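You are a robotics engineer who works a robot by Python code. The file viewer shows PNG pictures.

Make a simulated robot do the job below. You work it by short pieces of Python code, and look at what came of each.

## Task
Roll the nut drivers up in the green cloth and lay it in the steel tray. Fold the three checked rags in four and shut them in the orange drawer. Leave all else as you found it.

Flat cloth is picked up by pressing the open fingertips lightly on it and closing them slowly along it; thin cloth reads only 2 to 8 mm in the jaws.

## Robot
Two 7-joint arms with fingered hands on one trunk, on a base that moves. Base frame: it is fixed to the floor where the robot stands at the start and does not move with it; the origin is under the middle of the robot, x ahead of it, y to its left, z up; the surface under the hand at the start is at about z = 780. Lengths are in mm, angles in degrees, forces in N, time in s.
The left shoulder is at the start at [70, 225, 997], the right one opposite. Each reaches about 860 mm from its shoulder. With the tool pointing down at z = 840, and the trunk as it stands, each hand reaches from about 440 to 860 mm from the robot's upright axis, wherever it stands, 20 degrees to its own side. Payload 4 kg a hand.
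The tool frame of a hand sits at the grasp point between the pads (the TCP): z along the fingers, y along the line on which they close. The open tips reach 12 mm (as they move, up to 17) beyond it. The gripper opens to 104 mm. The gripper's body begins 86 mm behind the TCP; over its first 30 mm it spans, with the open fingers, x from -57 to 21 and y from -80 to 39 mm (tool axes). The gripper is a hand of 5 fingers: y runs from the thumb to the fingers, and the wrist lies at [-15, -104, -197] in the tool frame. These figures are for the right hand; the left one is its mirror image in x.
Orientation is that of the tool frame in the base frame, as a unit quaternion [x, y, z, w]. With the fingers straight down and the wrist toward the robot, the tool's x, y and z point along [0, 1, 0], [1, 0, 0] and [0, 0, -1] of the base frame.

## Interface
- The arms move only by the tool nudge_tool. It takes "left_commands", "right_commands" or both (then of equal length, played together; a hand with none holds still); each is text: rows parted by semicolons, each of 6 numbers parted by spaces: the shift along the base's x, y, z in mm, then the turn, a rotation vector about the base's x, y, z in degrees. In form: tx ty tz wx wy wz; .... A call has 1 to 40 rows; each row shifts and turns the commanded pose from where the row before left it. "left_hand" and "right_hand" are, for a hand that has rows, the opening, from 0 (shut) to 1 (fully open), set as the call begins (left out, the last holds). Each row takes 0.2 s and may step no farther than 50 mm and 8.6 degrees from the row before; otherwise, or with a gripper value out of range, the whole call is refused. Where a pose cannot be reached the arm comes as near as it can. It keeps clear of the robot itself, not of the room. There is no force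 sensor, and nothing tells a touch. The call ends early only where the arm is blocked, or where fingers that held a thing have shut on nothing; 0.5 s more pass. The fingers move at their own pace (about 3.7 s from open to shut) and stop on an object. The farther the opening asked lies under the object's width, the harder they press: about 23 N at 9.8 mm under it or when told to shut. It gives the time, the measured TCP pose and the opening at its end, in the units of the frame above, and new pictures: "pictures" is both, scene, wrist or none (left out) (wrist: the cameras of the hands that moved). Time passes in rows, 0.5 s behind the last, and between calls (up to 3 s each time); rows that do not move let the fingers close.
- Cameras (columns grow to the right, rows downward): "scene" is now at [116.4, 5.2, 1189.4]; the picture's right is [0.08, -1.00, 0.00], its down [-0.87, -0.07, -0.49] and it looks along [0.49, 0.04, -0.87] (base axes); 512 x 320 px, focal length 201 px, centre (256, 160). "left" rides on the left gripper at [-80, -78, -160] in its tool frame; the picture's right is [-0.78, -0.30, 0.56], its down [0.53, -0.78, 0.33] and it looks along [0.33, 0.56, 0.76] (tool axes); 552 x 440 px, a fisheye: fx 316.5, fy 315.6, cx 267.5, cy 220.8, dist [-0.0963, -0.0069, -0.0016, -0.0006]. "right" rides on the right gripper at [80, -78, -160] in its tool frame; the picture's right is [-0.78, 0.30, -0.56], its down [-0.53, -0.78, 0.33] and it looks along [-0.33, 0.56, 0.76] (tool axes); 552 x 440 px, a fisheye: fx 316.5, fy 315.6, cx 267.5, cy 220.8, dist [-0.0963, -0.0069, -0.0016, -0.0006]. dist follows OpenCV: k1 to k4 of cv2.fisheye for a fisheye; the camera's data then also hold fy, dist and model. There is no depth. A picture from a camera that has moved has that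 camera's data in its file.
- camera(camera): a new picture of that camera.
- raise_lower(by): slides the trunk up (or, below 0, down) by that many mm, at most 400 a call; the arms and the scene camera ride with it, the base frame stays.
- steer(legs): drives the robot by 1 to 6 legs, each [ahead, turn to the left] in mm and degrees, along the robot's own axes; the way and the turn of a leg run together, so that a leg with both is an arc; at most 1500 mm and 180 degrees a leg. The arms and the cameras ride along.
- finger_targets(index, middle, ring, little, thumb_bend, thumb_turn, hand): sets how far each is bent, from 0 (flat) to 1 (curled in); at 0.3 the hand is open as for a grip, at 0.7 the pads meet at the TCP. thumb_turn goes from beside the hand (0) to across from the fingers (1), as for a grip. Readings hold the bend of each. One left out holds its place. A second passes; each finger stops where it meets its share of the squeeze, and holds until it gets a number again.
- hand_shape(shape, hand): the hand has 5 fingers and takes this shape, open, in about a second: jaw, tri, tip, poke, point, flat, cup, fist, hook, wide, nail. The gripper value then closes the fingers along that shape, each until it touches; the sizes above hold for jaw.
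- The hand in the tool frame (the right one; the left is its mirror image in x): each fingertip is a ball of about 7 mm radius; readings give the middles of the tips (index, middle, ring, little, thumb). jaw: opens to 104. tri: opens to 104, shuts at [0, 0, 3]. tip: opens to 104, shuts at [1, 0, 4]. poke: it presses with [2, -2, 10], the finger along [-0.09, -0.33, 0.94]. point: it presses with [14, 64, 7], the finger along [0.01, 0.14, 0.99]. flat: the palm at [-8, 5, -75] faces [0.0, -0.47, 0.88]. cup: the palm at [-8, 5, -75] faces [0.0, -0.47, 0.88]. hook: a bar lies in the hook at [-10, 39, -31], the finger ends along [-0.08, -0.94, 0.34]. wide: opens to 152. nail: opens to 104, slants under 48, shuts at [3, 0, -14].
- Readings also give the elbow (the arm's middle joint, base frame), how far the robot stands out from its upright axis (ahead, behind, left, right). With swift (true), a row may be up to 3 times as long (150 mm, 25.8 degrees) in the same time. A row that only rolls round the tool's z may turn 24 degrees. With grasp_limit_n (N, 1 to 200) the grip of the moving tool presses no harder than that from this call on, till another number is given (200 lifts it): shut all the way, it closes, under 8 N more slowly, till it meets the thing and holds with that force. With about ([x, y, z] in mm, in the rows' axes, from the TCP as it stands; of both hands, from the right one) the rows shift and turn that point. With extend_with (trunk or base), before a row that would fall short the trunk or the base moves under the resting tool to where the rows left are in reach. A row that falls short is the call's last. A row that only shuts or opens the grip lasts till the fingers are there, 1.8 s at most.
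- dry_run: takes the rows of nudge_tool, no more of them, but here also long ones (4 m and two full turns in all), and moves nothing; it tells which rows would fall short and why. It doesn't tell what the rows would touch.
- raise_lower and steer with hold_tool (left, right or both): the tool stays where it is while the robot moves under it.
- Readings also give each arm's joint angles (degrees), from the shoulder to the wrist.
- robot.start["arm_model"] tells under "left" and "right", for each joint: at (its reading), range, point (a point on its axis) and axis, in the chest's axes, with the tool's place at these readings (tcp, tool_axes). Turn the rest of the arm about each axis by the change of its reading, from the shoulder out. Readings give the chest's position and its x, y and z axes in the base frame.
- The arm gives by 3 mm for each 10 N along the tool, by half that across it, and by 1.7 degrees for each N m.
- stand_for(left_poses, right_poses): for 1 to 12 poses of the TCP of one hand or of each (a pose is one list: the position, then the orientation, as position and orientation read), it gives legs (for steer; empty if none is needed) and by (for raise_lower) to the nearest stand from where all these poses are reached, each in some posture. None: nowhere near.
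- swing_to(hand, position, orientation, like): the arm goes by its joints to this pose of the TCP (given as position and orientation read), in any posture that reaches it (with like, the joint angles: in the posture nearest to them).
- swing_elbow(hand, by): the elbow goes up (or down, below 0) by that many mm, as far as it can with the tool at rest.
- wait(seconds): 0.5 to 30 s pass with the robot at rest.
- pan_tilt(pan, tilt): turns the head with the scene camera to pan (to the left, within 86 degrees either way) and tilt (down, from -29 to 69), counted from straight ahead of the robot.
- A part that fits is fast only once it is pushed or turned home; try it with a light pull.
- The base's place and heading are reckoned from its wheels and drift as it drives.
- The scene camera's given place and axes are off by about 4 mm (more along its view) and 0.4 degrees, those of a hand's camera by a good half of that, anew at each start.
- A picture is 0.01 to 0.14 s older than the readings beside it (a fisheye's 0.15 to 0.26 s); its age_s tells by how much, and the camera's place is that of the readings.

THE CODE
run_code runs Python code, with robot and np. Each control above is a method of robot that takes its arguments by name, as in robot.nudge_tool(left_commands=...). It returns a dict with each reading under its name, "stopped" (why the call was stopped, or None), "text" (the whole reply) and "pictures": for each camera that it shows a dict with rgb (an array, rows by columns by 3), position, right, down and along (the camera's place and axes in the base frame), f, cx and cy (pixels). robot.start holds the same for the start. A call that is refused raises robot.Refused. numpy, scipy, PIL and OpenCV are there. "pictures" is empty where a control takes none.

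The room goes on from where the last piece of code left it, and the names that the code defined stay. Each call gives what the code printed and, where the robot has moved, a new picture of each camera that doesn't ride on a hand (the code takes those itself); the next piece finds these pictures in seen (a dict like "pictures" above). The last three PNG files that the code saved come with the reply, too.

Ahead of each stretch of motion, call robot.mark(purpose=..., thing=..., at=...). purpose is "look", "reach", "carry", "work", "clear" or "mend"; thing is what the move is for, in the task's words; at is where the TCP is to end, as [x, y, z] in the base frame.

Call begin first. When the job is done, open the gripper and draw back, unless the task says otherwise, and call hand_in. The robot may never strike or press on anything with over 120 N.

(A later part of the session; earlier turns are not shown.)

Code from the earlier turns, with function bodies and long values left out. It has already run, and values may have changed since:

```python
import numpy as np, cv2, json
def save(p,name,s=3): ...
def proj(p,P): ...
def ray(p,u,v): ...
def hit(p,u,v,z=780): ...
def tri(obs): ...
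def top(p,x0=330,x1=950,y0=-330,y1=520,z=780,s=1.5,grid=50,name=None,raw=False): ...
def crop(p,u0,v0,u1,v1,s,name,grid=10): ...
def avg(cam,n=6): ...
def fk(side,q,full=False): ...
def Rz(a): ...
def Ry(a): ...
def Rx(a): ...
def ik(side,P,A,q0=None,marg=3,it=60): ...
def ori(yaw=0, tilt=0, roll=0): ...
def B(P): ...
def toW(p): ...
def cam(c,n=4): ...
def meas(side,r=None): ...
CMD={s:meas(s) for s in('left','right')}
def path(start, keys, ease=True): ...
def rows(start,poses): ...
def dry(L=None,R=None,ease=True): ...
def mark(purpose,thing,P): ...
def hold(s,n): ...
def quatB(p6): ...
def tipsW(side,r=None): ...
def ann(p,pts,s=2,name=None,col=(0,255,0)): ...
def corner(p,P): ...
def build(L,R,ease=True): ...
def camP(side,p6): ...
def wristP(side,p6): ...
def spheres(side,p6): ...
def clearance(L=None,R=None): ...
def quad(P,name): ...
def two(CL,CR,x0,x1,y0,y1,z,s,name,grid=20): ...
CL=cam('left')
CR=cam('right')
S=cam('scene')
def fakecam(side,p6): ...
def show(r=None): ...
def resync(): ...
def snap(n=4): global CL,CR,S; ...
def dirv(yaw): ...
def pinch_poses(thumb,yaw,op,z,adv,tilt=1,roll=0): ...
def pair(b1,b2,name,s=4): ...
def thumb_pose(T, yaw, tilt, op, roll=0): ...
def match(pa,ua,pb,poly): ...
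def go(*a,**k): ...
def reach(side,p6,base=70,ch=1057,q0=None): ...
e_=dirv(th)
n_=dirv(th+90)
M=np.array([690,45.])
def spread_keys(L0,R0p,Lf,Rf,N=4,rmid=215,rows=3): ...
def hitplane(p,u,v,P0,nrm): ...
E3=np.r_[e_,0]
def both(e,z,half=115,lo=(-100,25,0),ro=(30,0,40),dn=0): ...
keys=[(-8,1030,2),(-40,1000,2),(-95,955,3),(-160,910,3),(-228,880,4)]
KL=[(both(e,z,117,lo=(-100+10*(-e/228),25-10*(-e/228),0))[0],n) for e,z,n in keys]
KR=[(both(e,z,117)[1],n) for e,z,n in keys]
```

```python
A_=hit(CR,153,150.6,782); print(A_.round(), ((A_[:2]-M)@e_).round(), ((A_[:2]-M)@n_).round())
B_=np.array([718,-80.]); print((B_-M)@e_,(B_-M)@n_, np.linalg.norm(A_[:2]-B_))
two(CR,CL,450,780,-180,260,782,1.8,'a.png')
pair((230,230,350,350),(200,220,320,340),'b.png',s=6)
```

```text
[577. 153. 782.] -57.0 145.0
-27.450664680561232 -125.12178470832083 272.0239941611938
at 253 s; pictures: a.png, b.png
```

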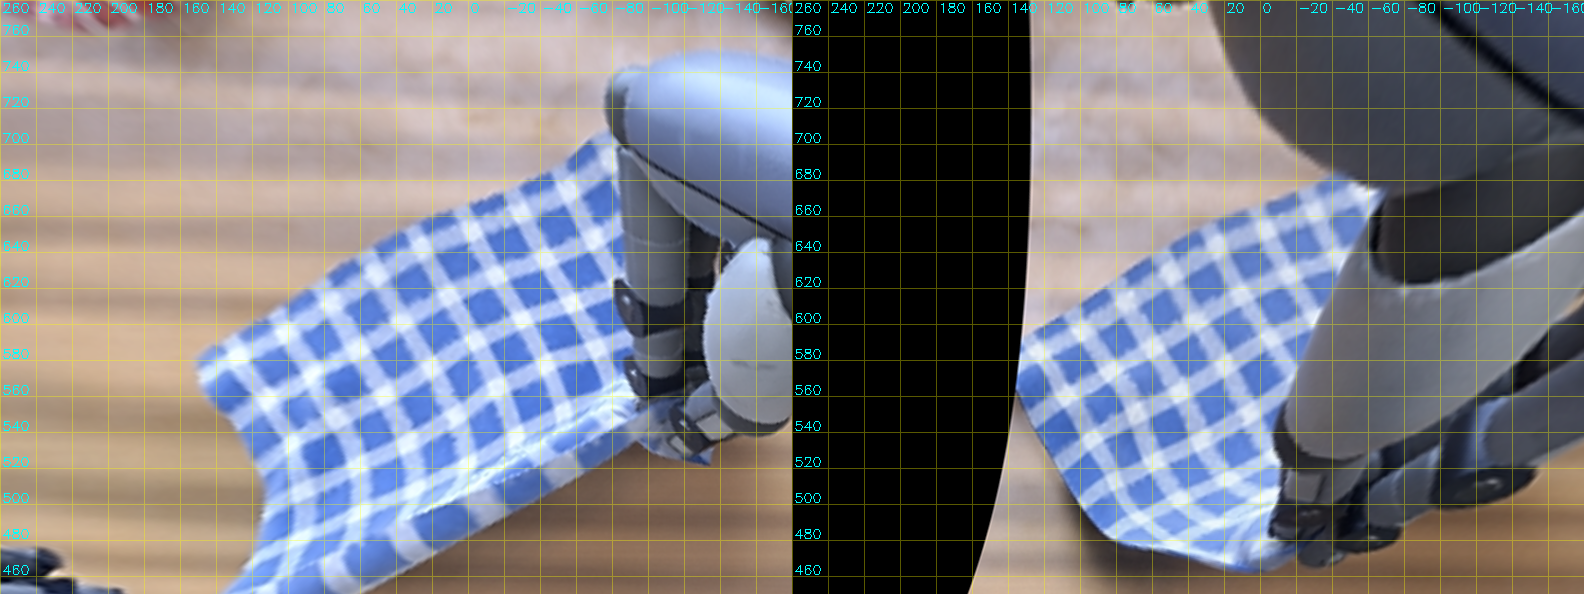

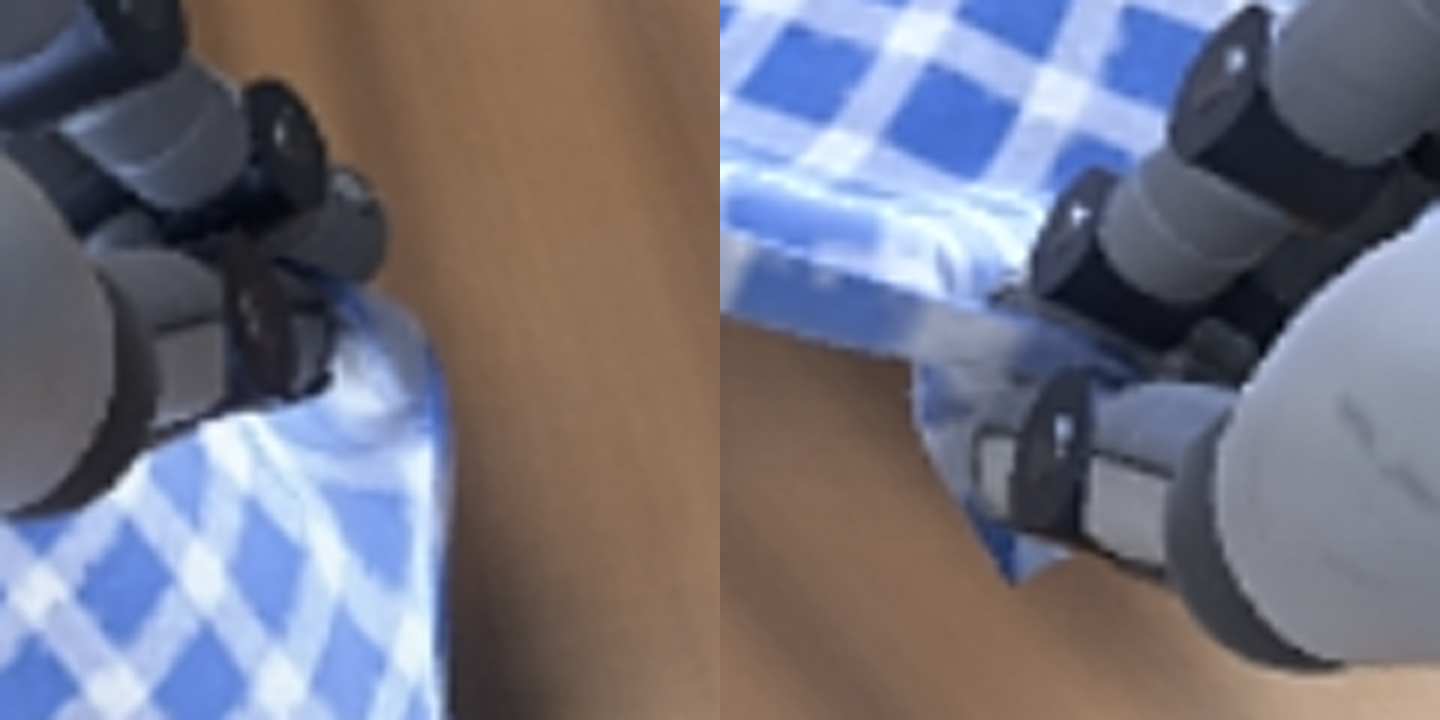

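```python
def fold_keys(A_,B_,L0,R0p,Lo,Ro,zl,zr,inset=(20,17),prof=None):
    A_=np.array(A_[:2],float); B_=np.array(B_[:2],float)
    n=(A_-B_)/np.linalg.norm(A_-B_); e=np.array([n[1],-n[0]])
    Lt=A_-inset[0]*e-inset[1]*n; Rt=B_-inset[0]*e+inset[1]*n
    prof=prof or [(.17,102,2),(.40,100,2),(.64,85,2),(.85,58,2),(.97,32,2),(1,0,2)]
    KL=[];KR=[]
    for t,h,r in prof:
        KL.append((np.r_[L0[:2]*(1-t)+Lt*t,max(780+h,zl),L0[3:]*(1-t)+np.array(Lo)*t],r))
        KR.append((np.r_[R0p[:2]*(1-t)+Rt*t,max(780+h,zr),R0p[3:]*(1-t)+np.array(Ro)*t],r))
    return KL,KR
KL,KR=fold_keys((580,151),(718,-80),CMD['left'],CMD['right'],(-104,22,0),(35,-18,22),800,806)
for (a_,_),(b_,_) in zip(KL,KR): print(a_.round(),b_.round(),np.linalg.norm(a_[:3]-b_[:3]).round(),reach('left',a_)[0],reach('right',b_)[:2])
print(clearance(KL,KR)); dry(KL,KR)
```

```text
[457.  67. 882. -92.  16.   0.] [ 560. -144.  882.   31.   -3.   37.] 234.0 0.0 (np.float64(0.1), [73.0, 61.0, -73.0, 107.0, 108.0, -53.0, 19.0])
[489.  83. 880. -96.  18.   0.] [ 597. -125.  880.   32.   -7.   33.] 234.0 0.0 (np.float64(0.0), [77.0, 52.0, -74.0, 98.0, 104.0, -60.0, 21.0])
[522. 100. 865. -99.  19.   0.] [ 635. -105.  865.   33.  -12.   28.] 234.0 0.0 (np.float64(0.1), [80.0, 41.0, -77.0, 86.0, 101.0, -65.0, 19.0])
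[ 551.  115.  838. -102.   21.    0.] [668. -88. 838.  34. -15.  25.] 235.0 0.0 (np.float64(0.0), [81.0, 32.0, -79.0, 73.0, 99.0, -69.0, 14.0])
[ 567.  124.  812. -104.   22.    0.] [687. -78. 812.  35. -17.  23.] 235.0 0.0 (np.float64(0.2), [81.0, 26.0, -81.0, 64.0, 98.0, -69.0, 10.0])
[ 572.  126.  800. -104.   22.    0.] [692. -76. 806.  35. -18.  22.] 235.0 0.0 (np.float64(0.0), [81.0, 24.0, -81.0, 61.0, 98.0, -70.0, 9.0])
[179, 179, 179, 178, 178, 177, 177, 176, 176, 176, 175, 175]
{'left': array([21.7,  1.9]), 'right': array([24. ,  3.2])}
every row is in reach
left fingertips at the last pose, as now bent (base frame): [[518.0, 257.0, 797.0], [537.0, 254.0, 796.0], [553.0, 261.0, 798.0], [567.0, 264.0, 811.0], [528.0, 263.0, 795.0]]
right fingertips at the last pose, as now bent (base frame): [[687.0, 100.0, 803.0], [696.0, 88.0, 798.0], [707.0, 75.0, 796.0], [722.0, 65.0, 801.0], [683.0, 89.0, 805.0]]
at 253 s; pictures: scene
```

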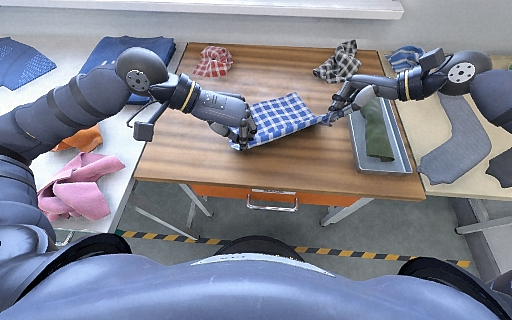

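```python
mark('work','blue checked rag: fold in half',KR[-1][0][:3])
go(KL,KR)
snap(4)
top(S,400,800,-200,280,s=2,name='a.png')
pair((0,100,552,440),(0,100,552,440),'b.png',s=1.7)
```

```text
t 256.1 stopped None chest z 1055.3
  left [572.8, 126.5, 799.0, -103.9, 21.8, -0.0] err [1.3, 0.3, -1.0, 0.1, -0.2, -0.0] w 0.0 q [54, 42, -54, 84, 119, -79, -75] elb [356, 435, 916]
  right [692.0, -74.9, 805.3, 34.7, -17.9, 22.1] err [-0.1, 0.7, -0.7, -0.3, 0.1, 0.1] w 0.0 q [81, 25, -82, 63, 98, -69, 10] elb [447, -345, 1009]
at 256 s; pictures: scene, a.png, b.png
```

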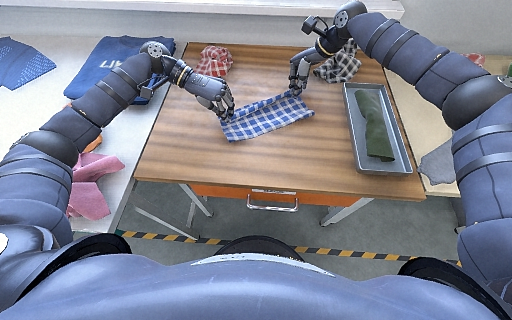

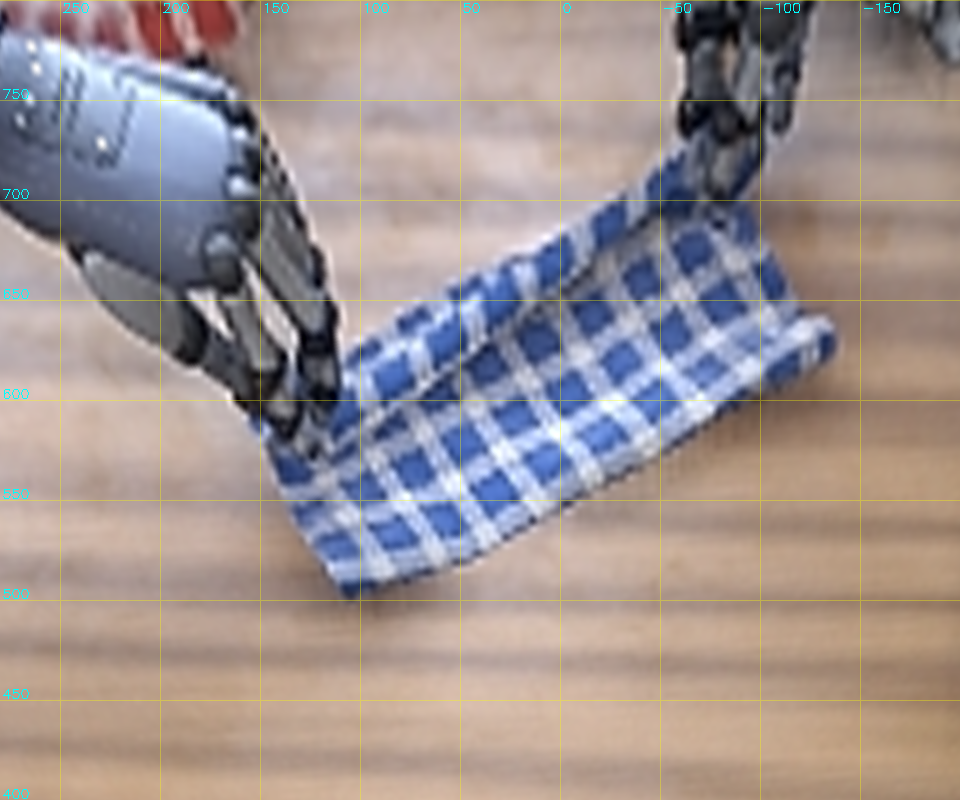

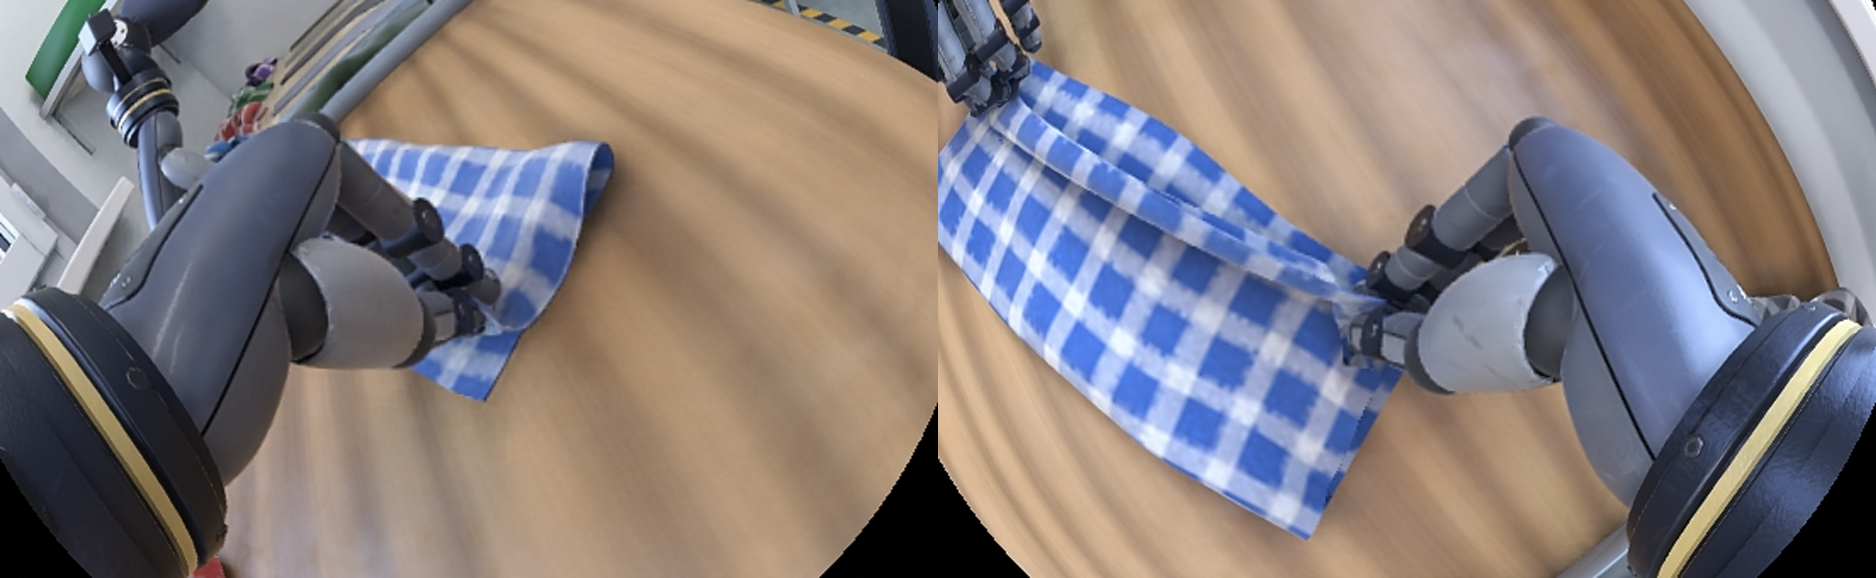

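```python
crop(CR,0,110,300,330,4,'a.png',20)
crop(S,205,75,325,150,9,'b.png',10)
two(CR,CL,470,750,-160,190,790,2.5,'c.png')
```

```text
at 256 s; pictures: a.png, b.png, c.png
```

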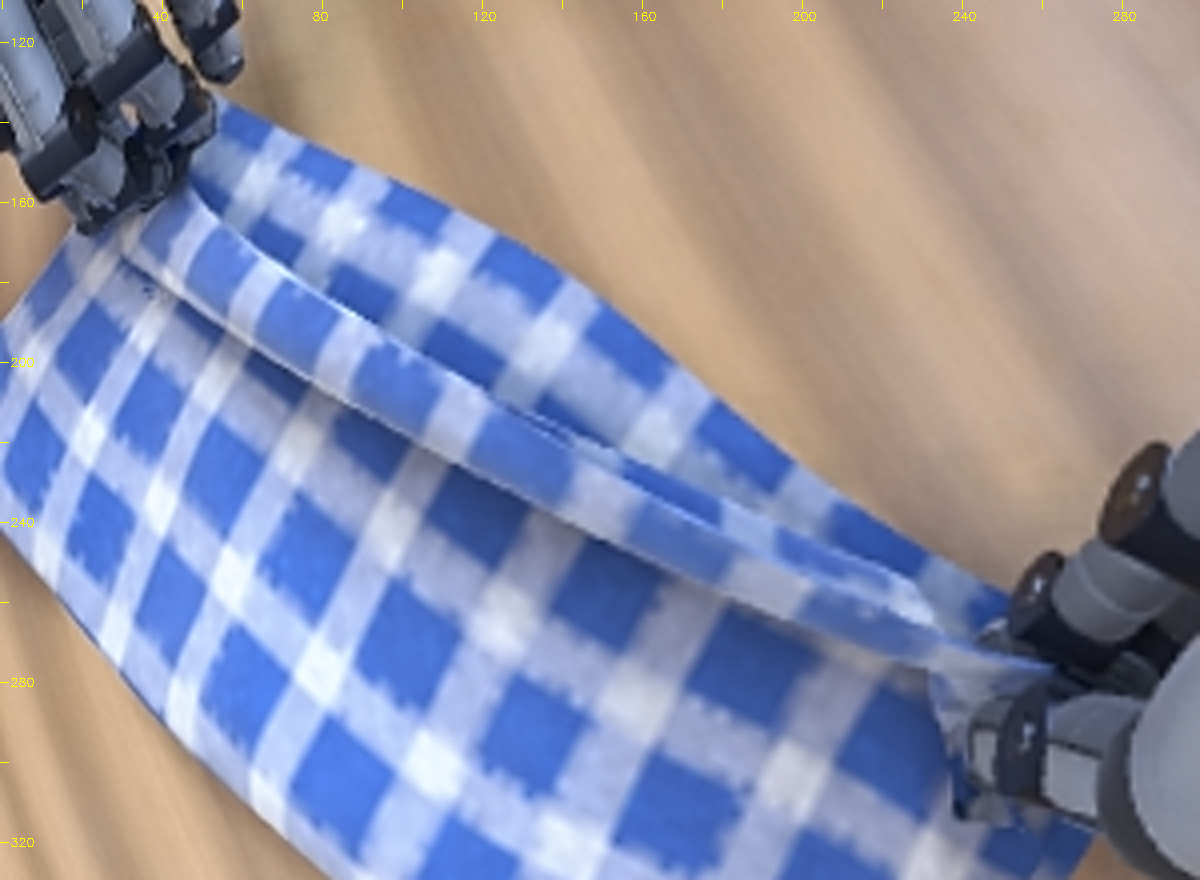

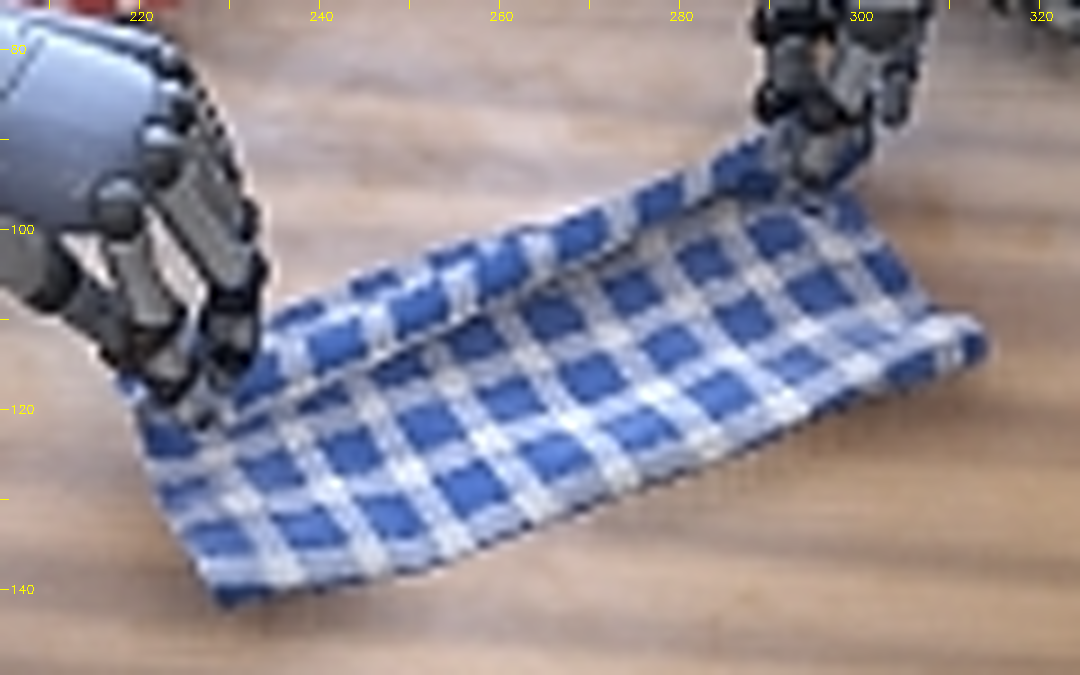

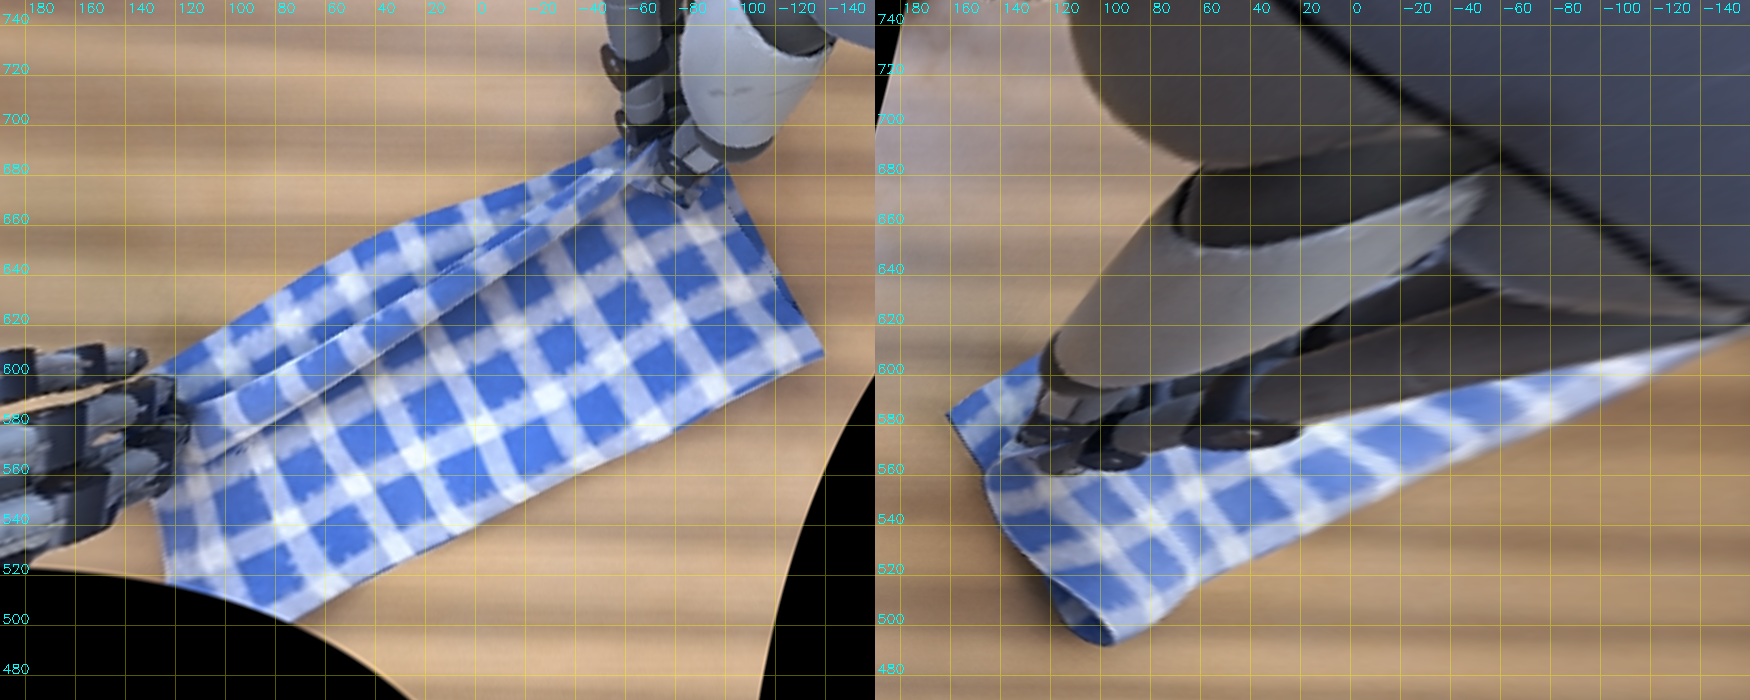

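```python
e2=dirv(31); n2=dirv(121)
Lp=CMD['left'].copy(); Rp=CMD['right'].copy()
Lp[:2]+=16*e2+5*n2; Rp[:2]+=11*e2-2*n2; Lp[3]=-110; Lp[2]=801; Rp[2]=805
go([(Lp,3)],[(Rp,3)])
snap(4)
crop(CR,0,110,300,330,4,'a.png',20)
two(CR,CL,470,750,-160,190,790,2.5,'c.png')
```

```text
t 257.1 stopped None chest z 1055.3
  left [583.9, 137.9, 800.5, -110.1, 22.3, -0.1] err [1.2, -0.7, -0.5, -0.1, 0.3, -0.1] w 0.0 q [57, 38, -54, 75, 121, -87, -81] elb [373, 418, 920]
  right [702.3, -70.2, 803.9, 34.7, -17.9, 22.1] err [-0.3, 1.5, -1.1, -0.3, 0.1, 0.1] w 0.0 q [81, 23, -81, 59, 98, -70, 8] elb [451, -332, 1008]
at 257 s; pictures: scene, a.png, c.png
```

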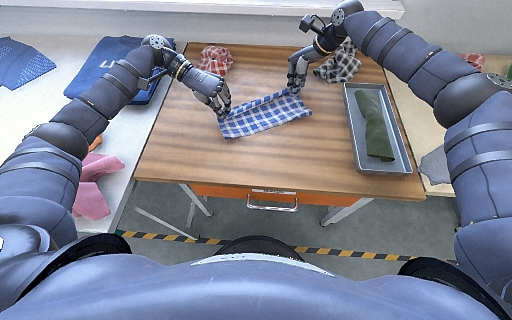

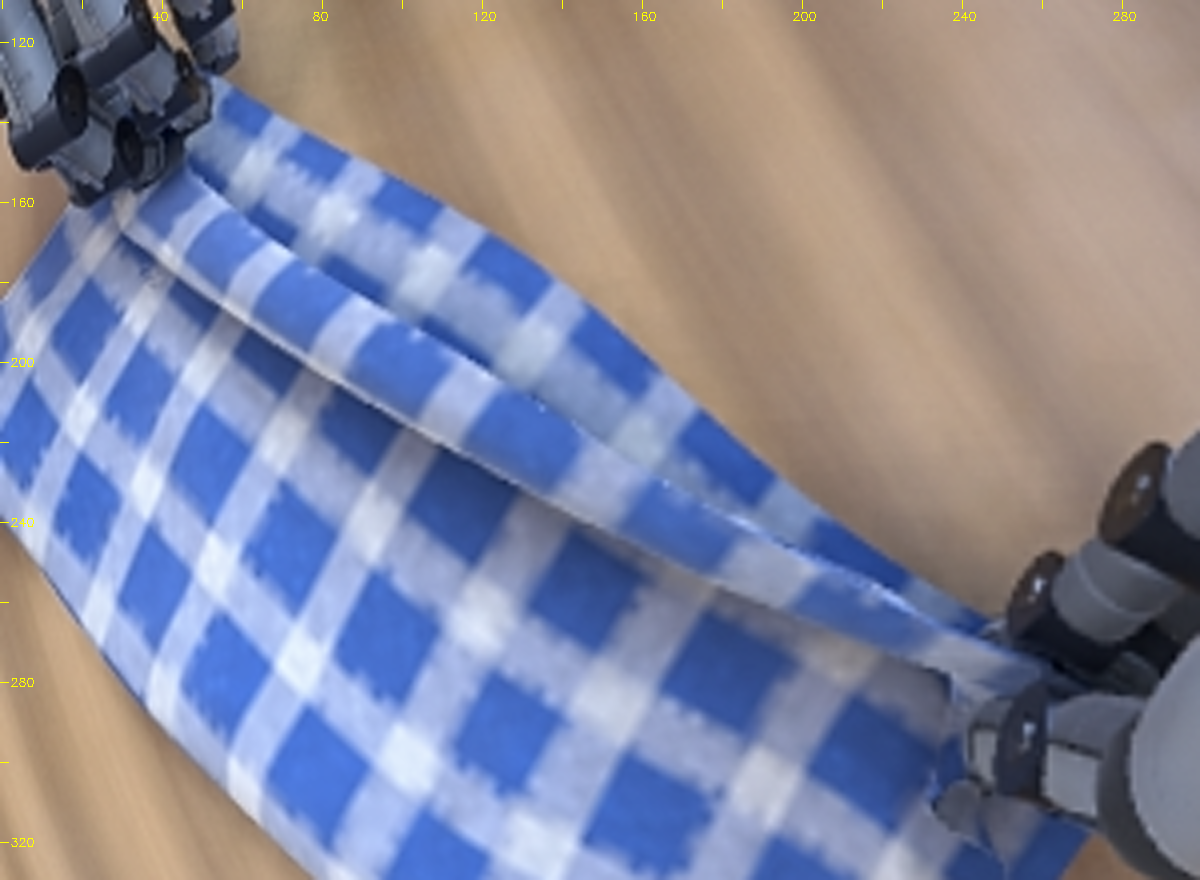

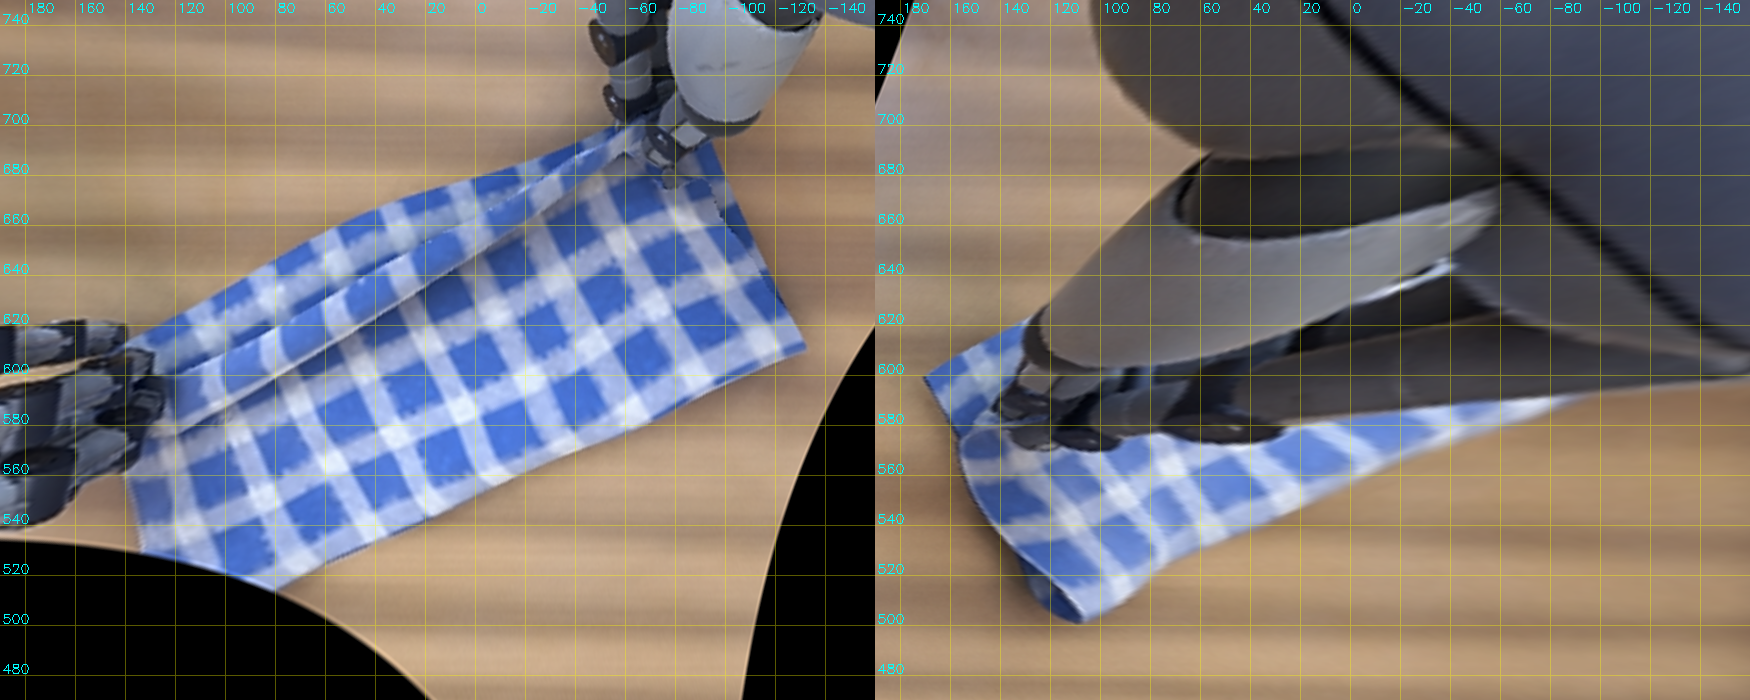

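```python
mark('clear','blue checked rag',[715,-75,860])
Lp=CMD['left'].copy(); Rp=CMD['right'].copy()
dl=dirv(Lp[3]); dr=dirv(Rp[3])
L1=Lp.copy(); L1[:2]-=10*dl; L1[2]+=3
R1=Rp.copy(); R1[:2]+=9*dr; R1[2]+=2
L2=np.r_[L1[:2]-20*dl+6*e2,825,-100,15,0]; R2=np.r_[R1[:2]+14*dr-8*n2,825,32,-12,20]
L3=np.array([570,185,870,-75,5,0.]); R3=np.array([700,-110,880,20,0,15.])
go([(L1,4),(L2,3),(L3,4)],[(R1,4),(R2,3),(R3,4)],lh=30,rh=30)
snap(4)
top(S,400,800,-200,280,s=2,name='a.png')
pair((0,100,552,440),(0,100,552,440),'b.png',s=1.7)
```

```text
t 259.8 stopped None chest z 1055.9
  left [571.0, 185.1, 868.9, -75.0, 4.9, -0.2] err [1.0, 0.1, -1.1, -0.0, -0.1, -0.2] w 30.3 q [64, 57, -56, 105, 102, -69, -34] elb [319, 494, 982]
  right [700.0, -109.0, 879.7, 19.7, -0.0, 14.9] err [0.0, 1.0, -0.3, -0.3, -0.0, -0.1] w 29.6 q [87, 41, -84, 90, 80, -56, 36] elb [405, -426, 1044]
at 260 s; pictures: scene, a.png, b.png
```

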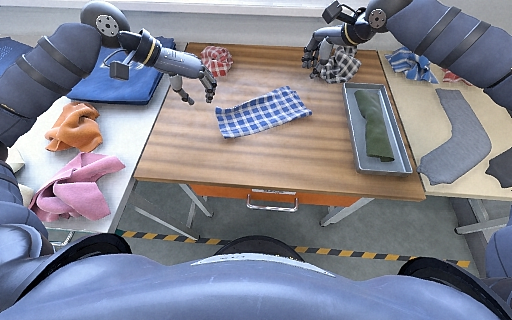

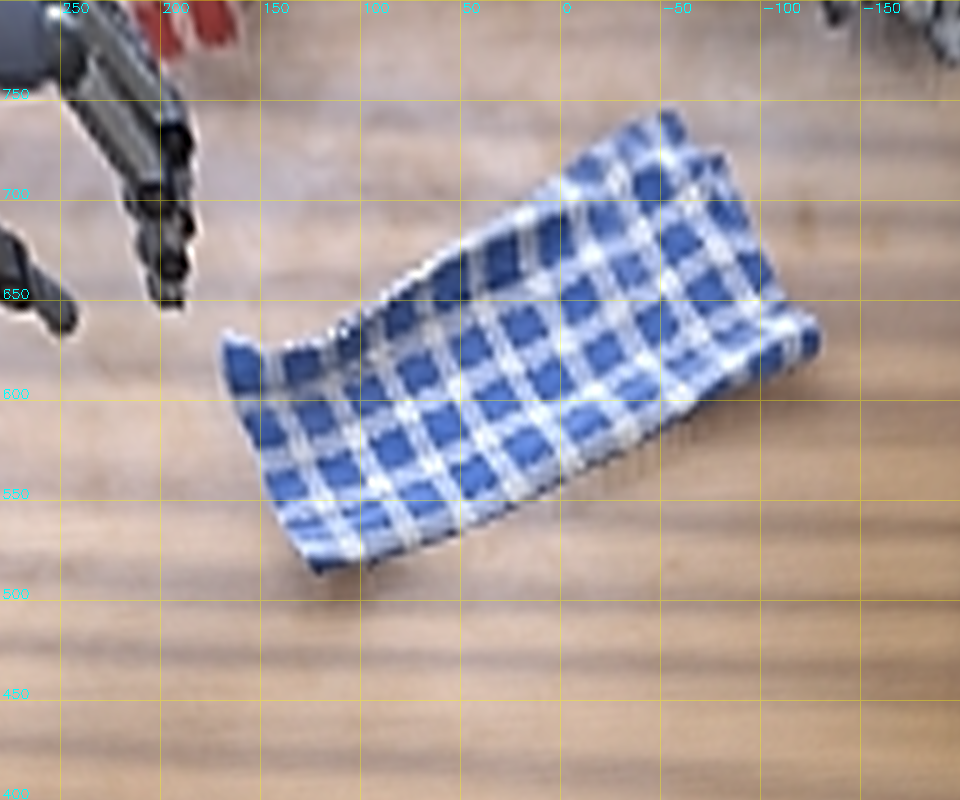

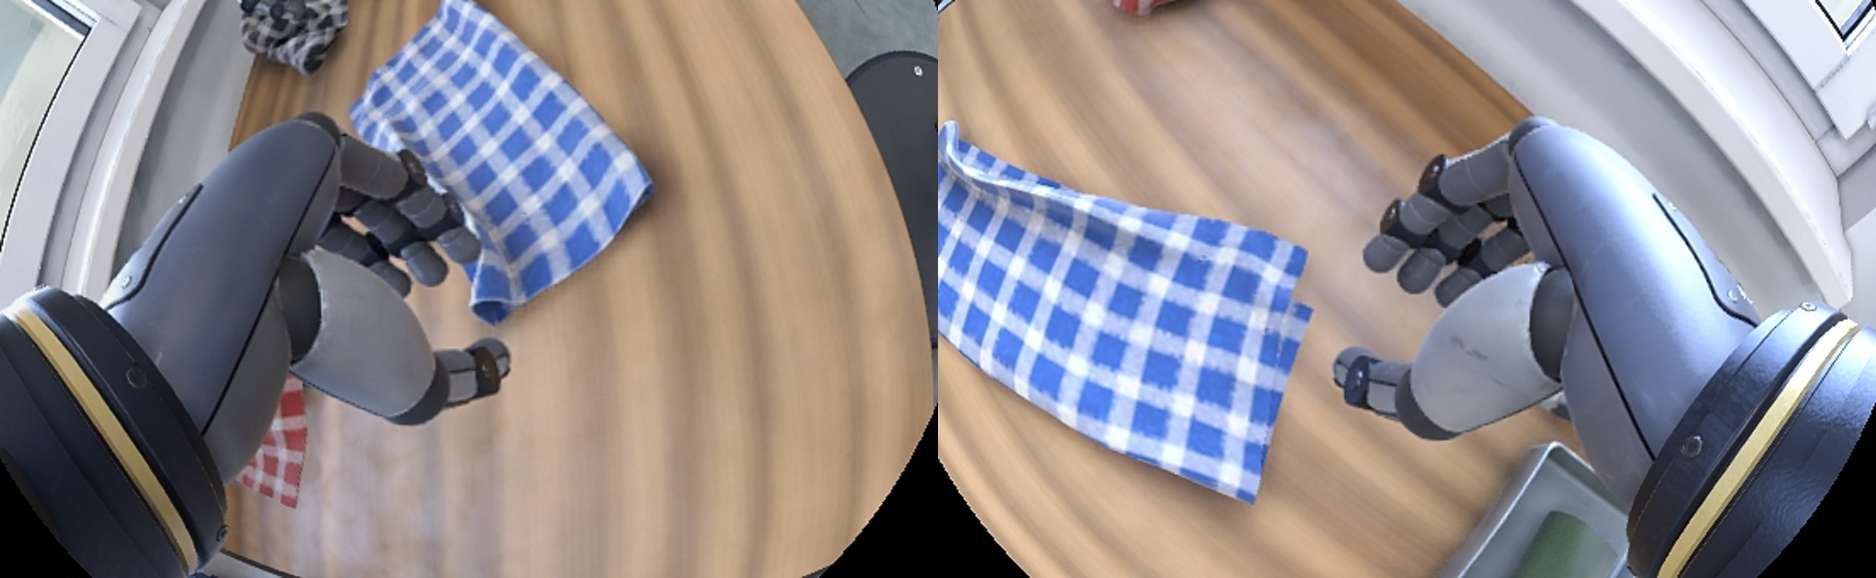

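```python
two(CL,CR,470,770,-160,200,783,2.5,'a.png')
crop(CL,255,180,400,305,7,'b.png',10)
crop(CR,130,220,260,410,6,'c.png',10)
```

```text
at 260 s; pictures: a.png, b.png, c.png
```

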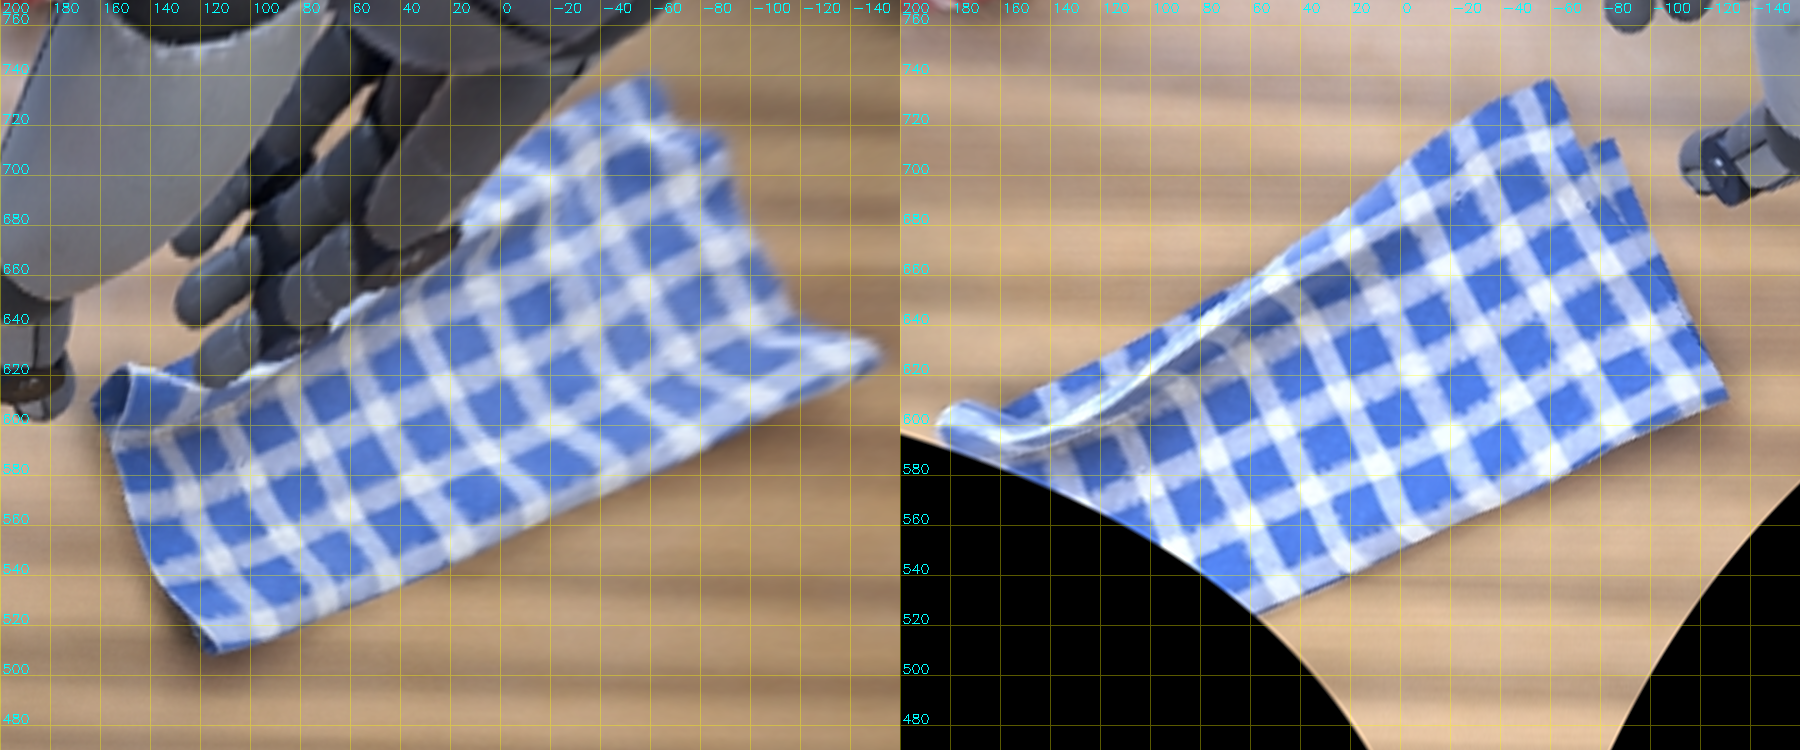

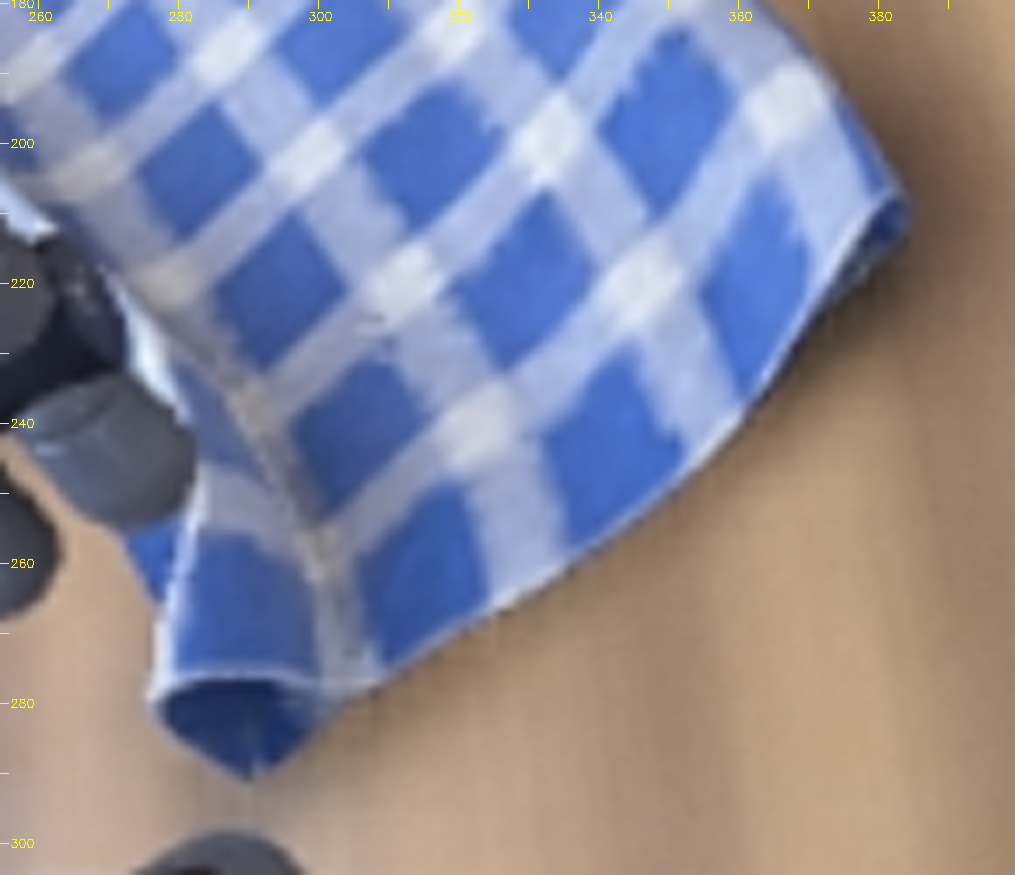

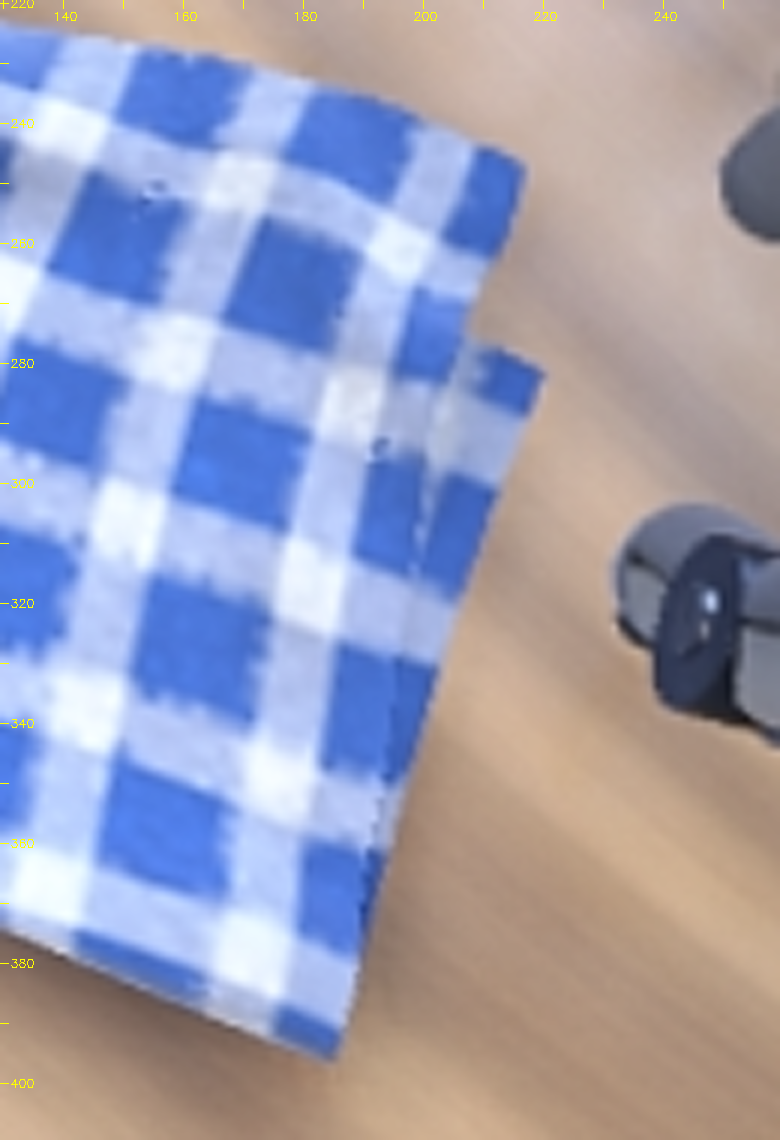

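```python
crop(S,208,95,248,145,18,'a.png',5)
crop(CL,330,190,400,270,12,'b.png',10)
print(CL['position'],S['position'])
```

```text
[ 470.28663935  252.63160302 1022.3       ] [ 188.32520842    5.91573109 1248.5       ]
at 260 s; pictures: a.png, b.png
```

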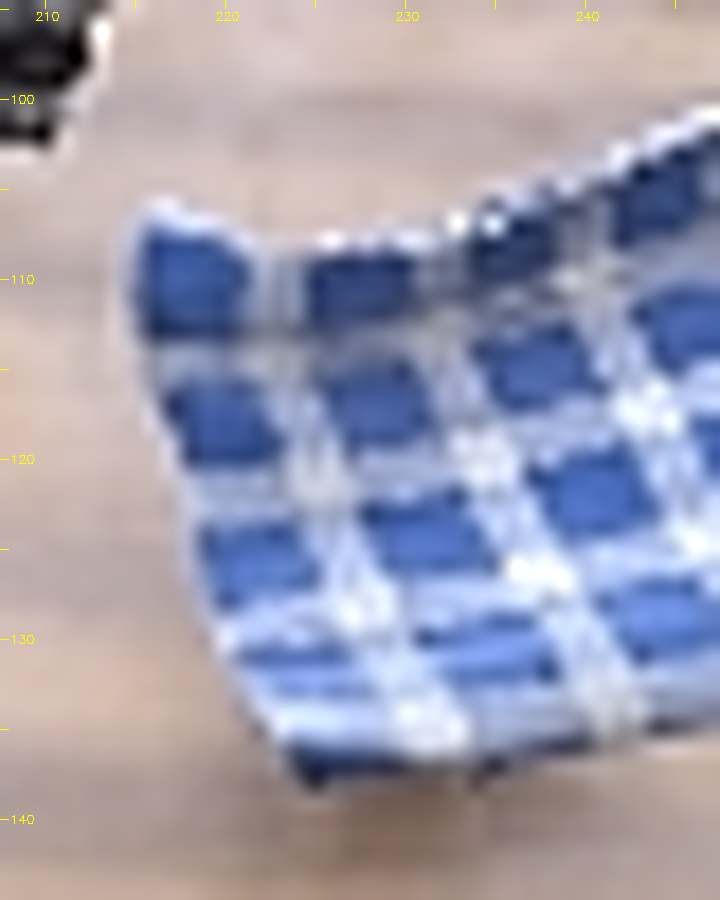

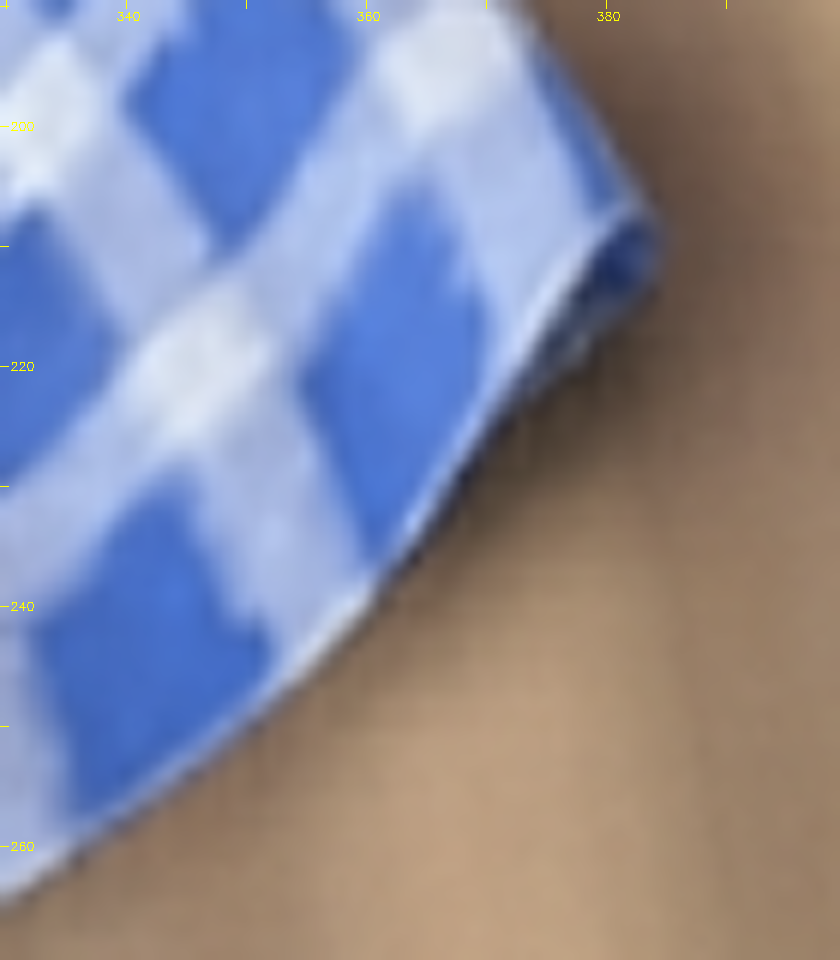

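```python
for n,a,b in [('x1',(367,195),(231.5,135)),('x2',(345,220),(227.5,128)),('x3',(323,241),(225,121)),('x4',(300,259),(223,114)),('e1',(376,214),(223,134.5)),('e2',(356,242),(219.5,129)),('e3',(329,263),(217.5,121.5)),('c',(277,279),(216,106))]:
    print(n,tri([(CL,*a),(S,*b)]))
print(hit(CL,290,291,782), hit(CL,384,212,790), hit(CL,378,218,783))
```

```text
x1 (array([518.1, 100.8, 791.6]), array([0.7, 0.7]))
x2 (array([543.6, 116.1, 789.6]), array([1., 1.]))
x3 (array([568.6, 127.8, 788.6]), array([0.3, 0.3]))
x4 (array([593.8, 137.9, 789.1]), array([0.3, 0.3]))
e1 (array([514.1, 124. , 795.8]), array([0., 0.]))
e2 (array([538.3, 139. , 788.3]), array([0.3, 0.3]))
e3 (array([566. , 149.8, 787.5]), array([0.4, 0.4]))
c (array([608.3, 158.6, 806.3]), array([0.1, 0.1]))
[610.4183953  163.38180747 782.        ] [507.87537401 121.50379806 790.        ] [515.72933042 121.12217001 783.        ]
at 260 s; pictures: none, as the robot has not moved
```

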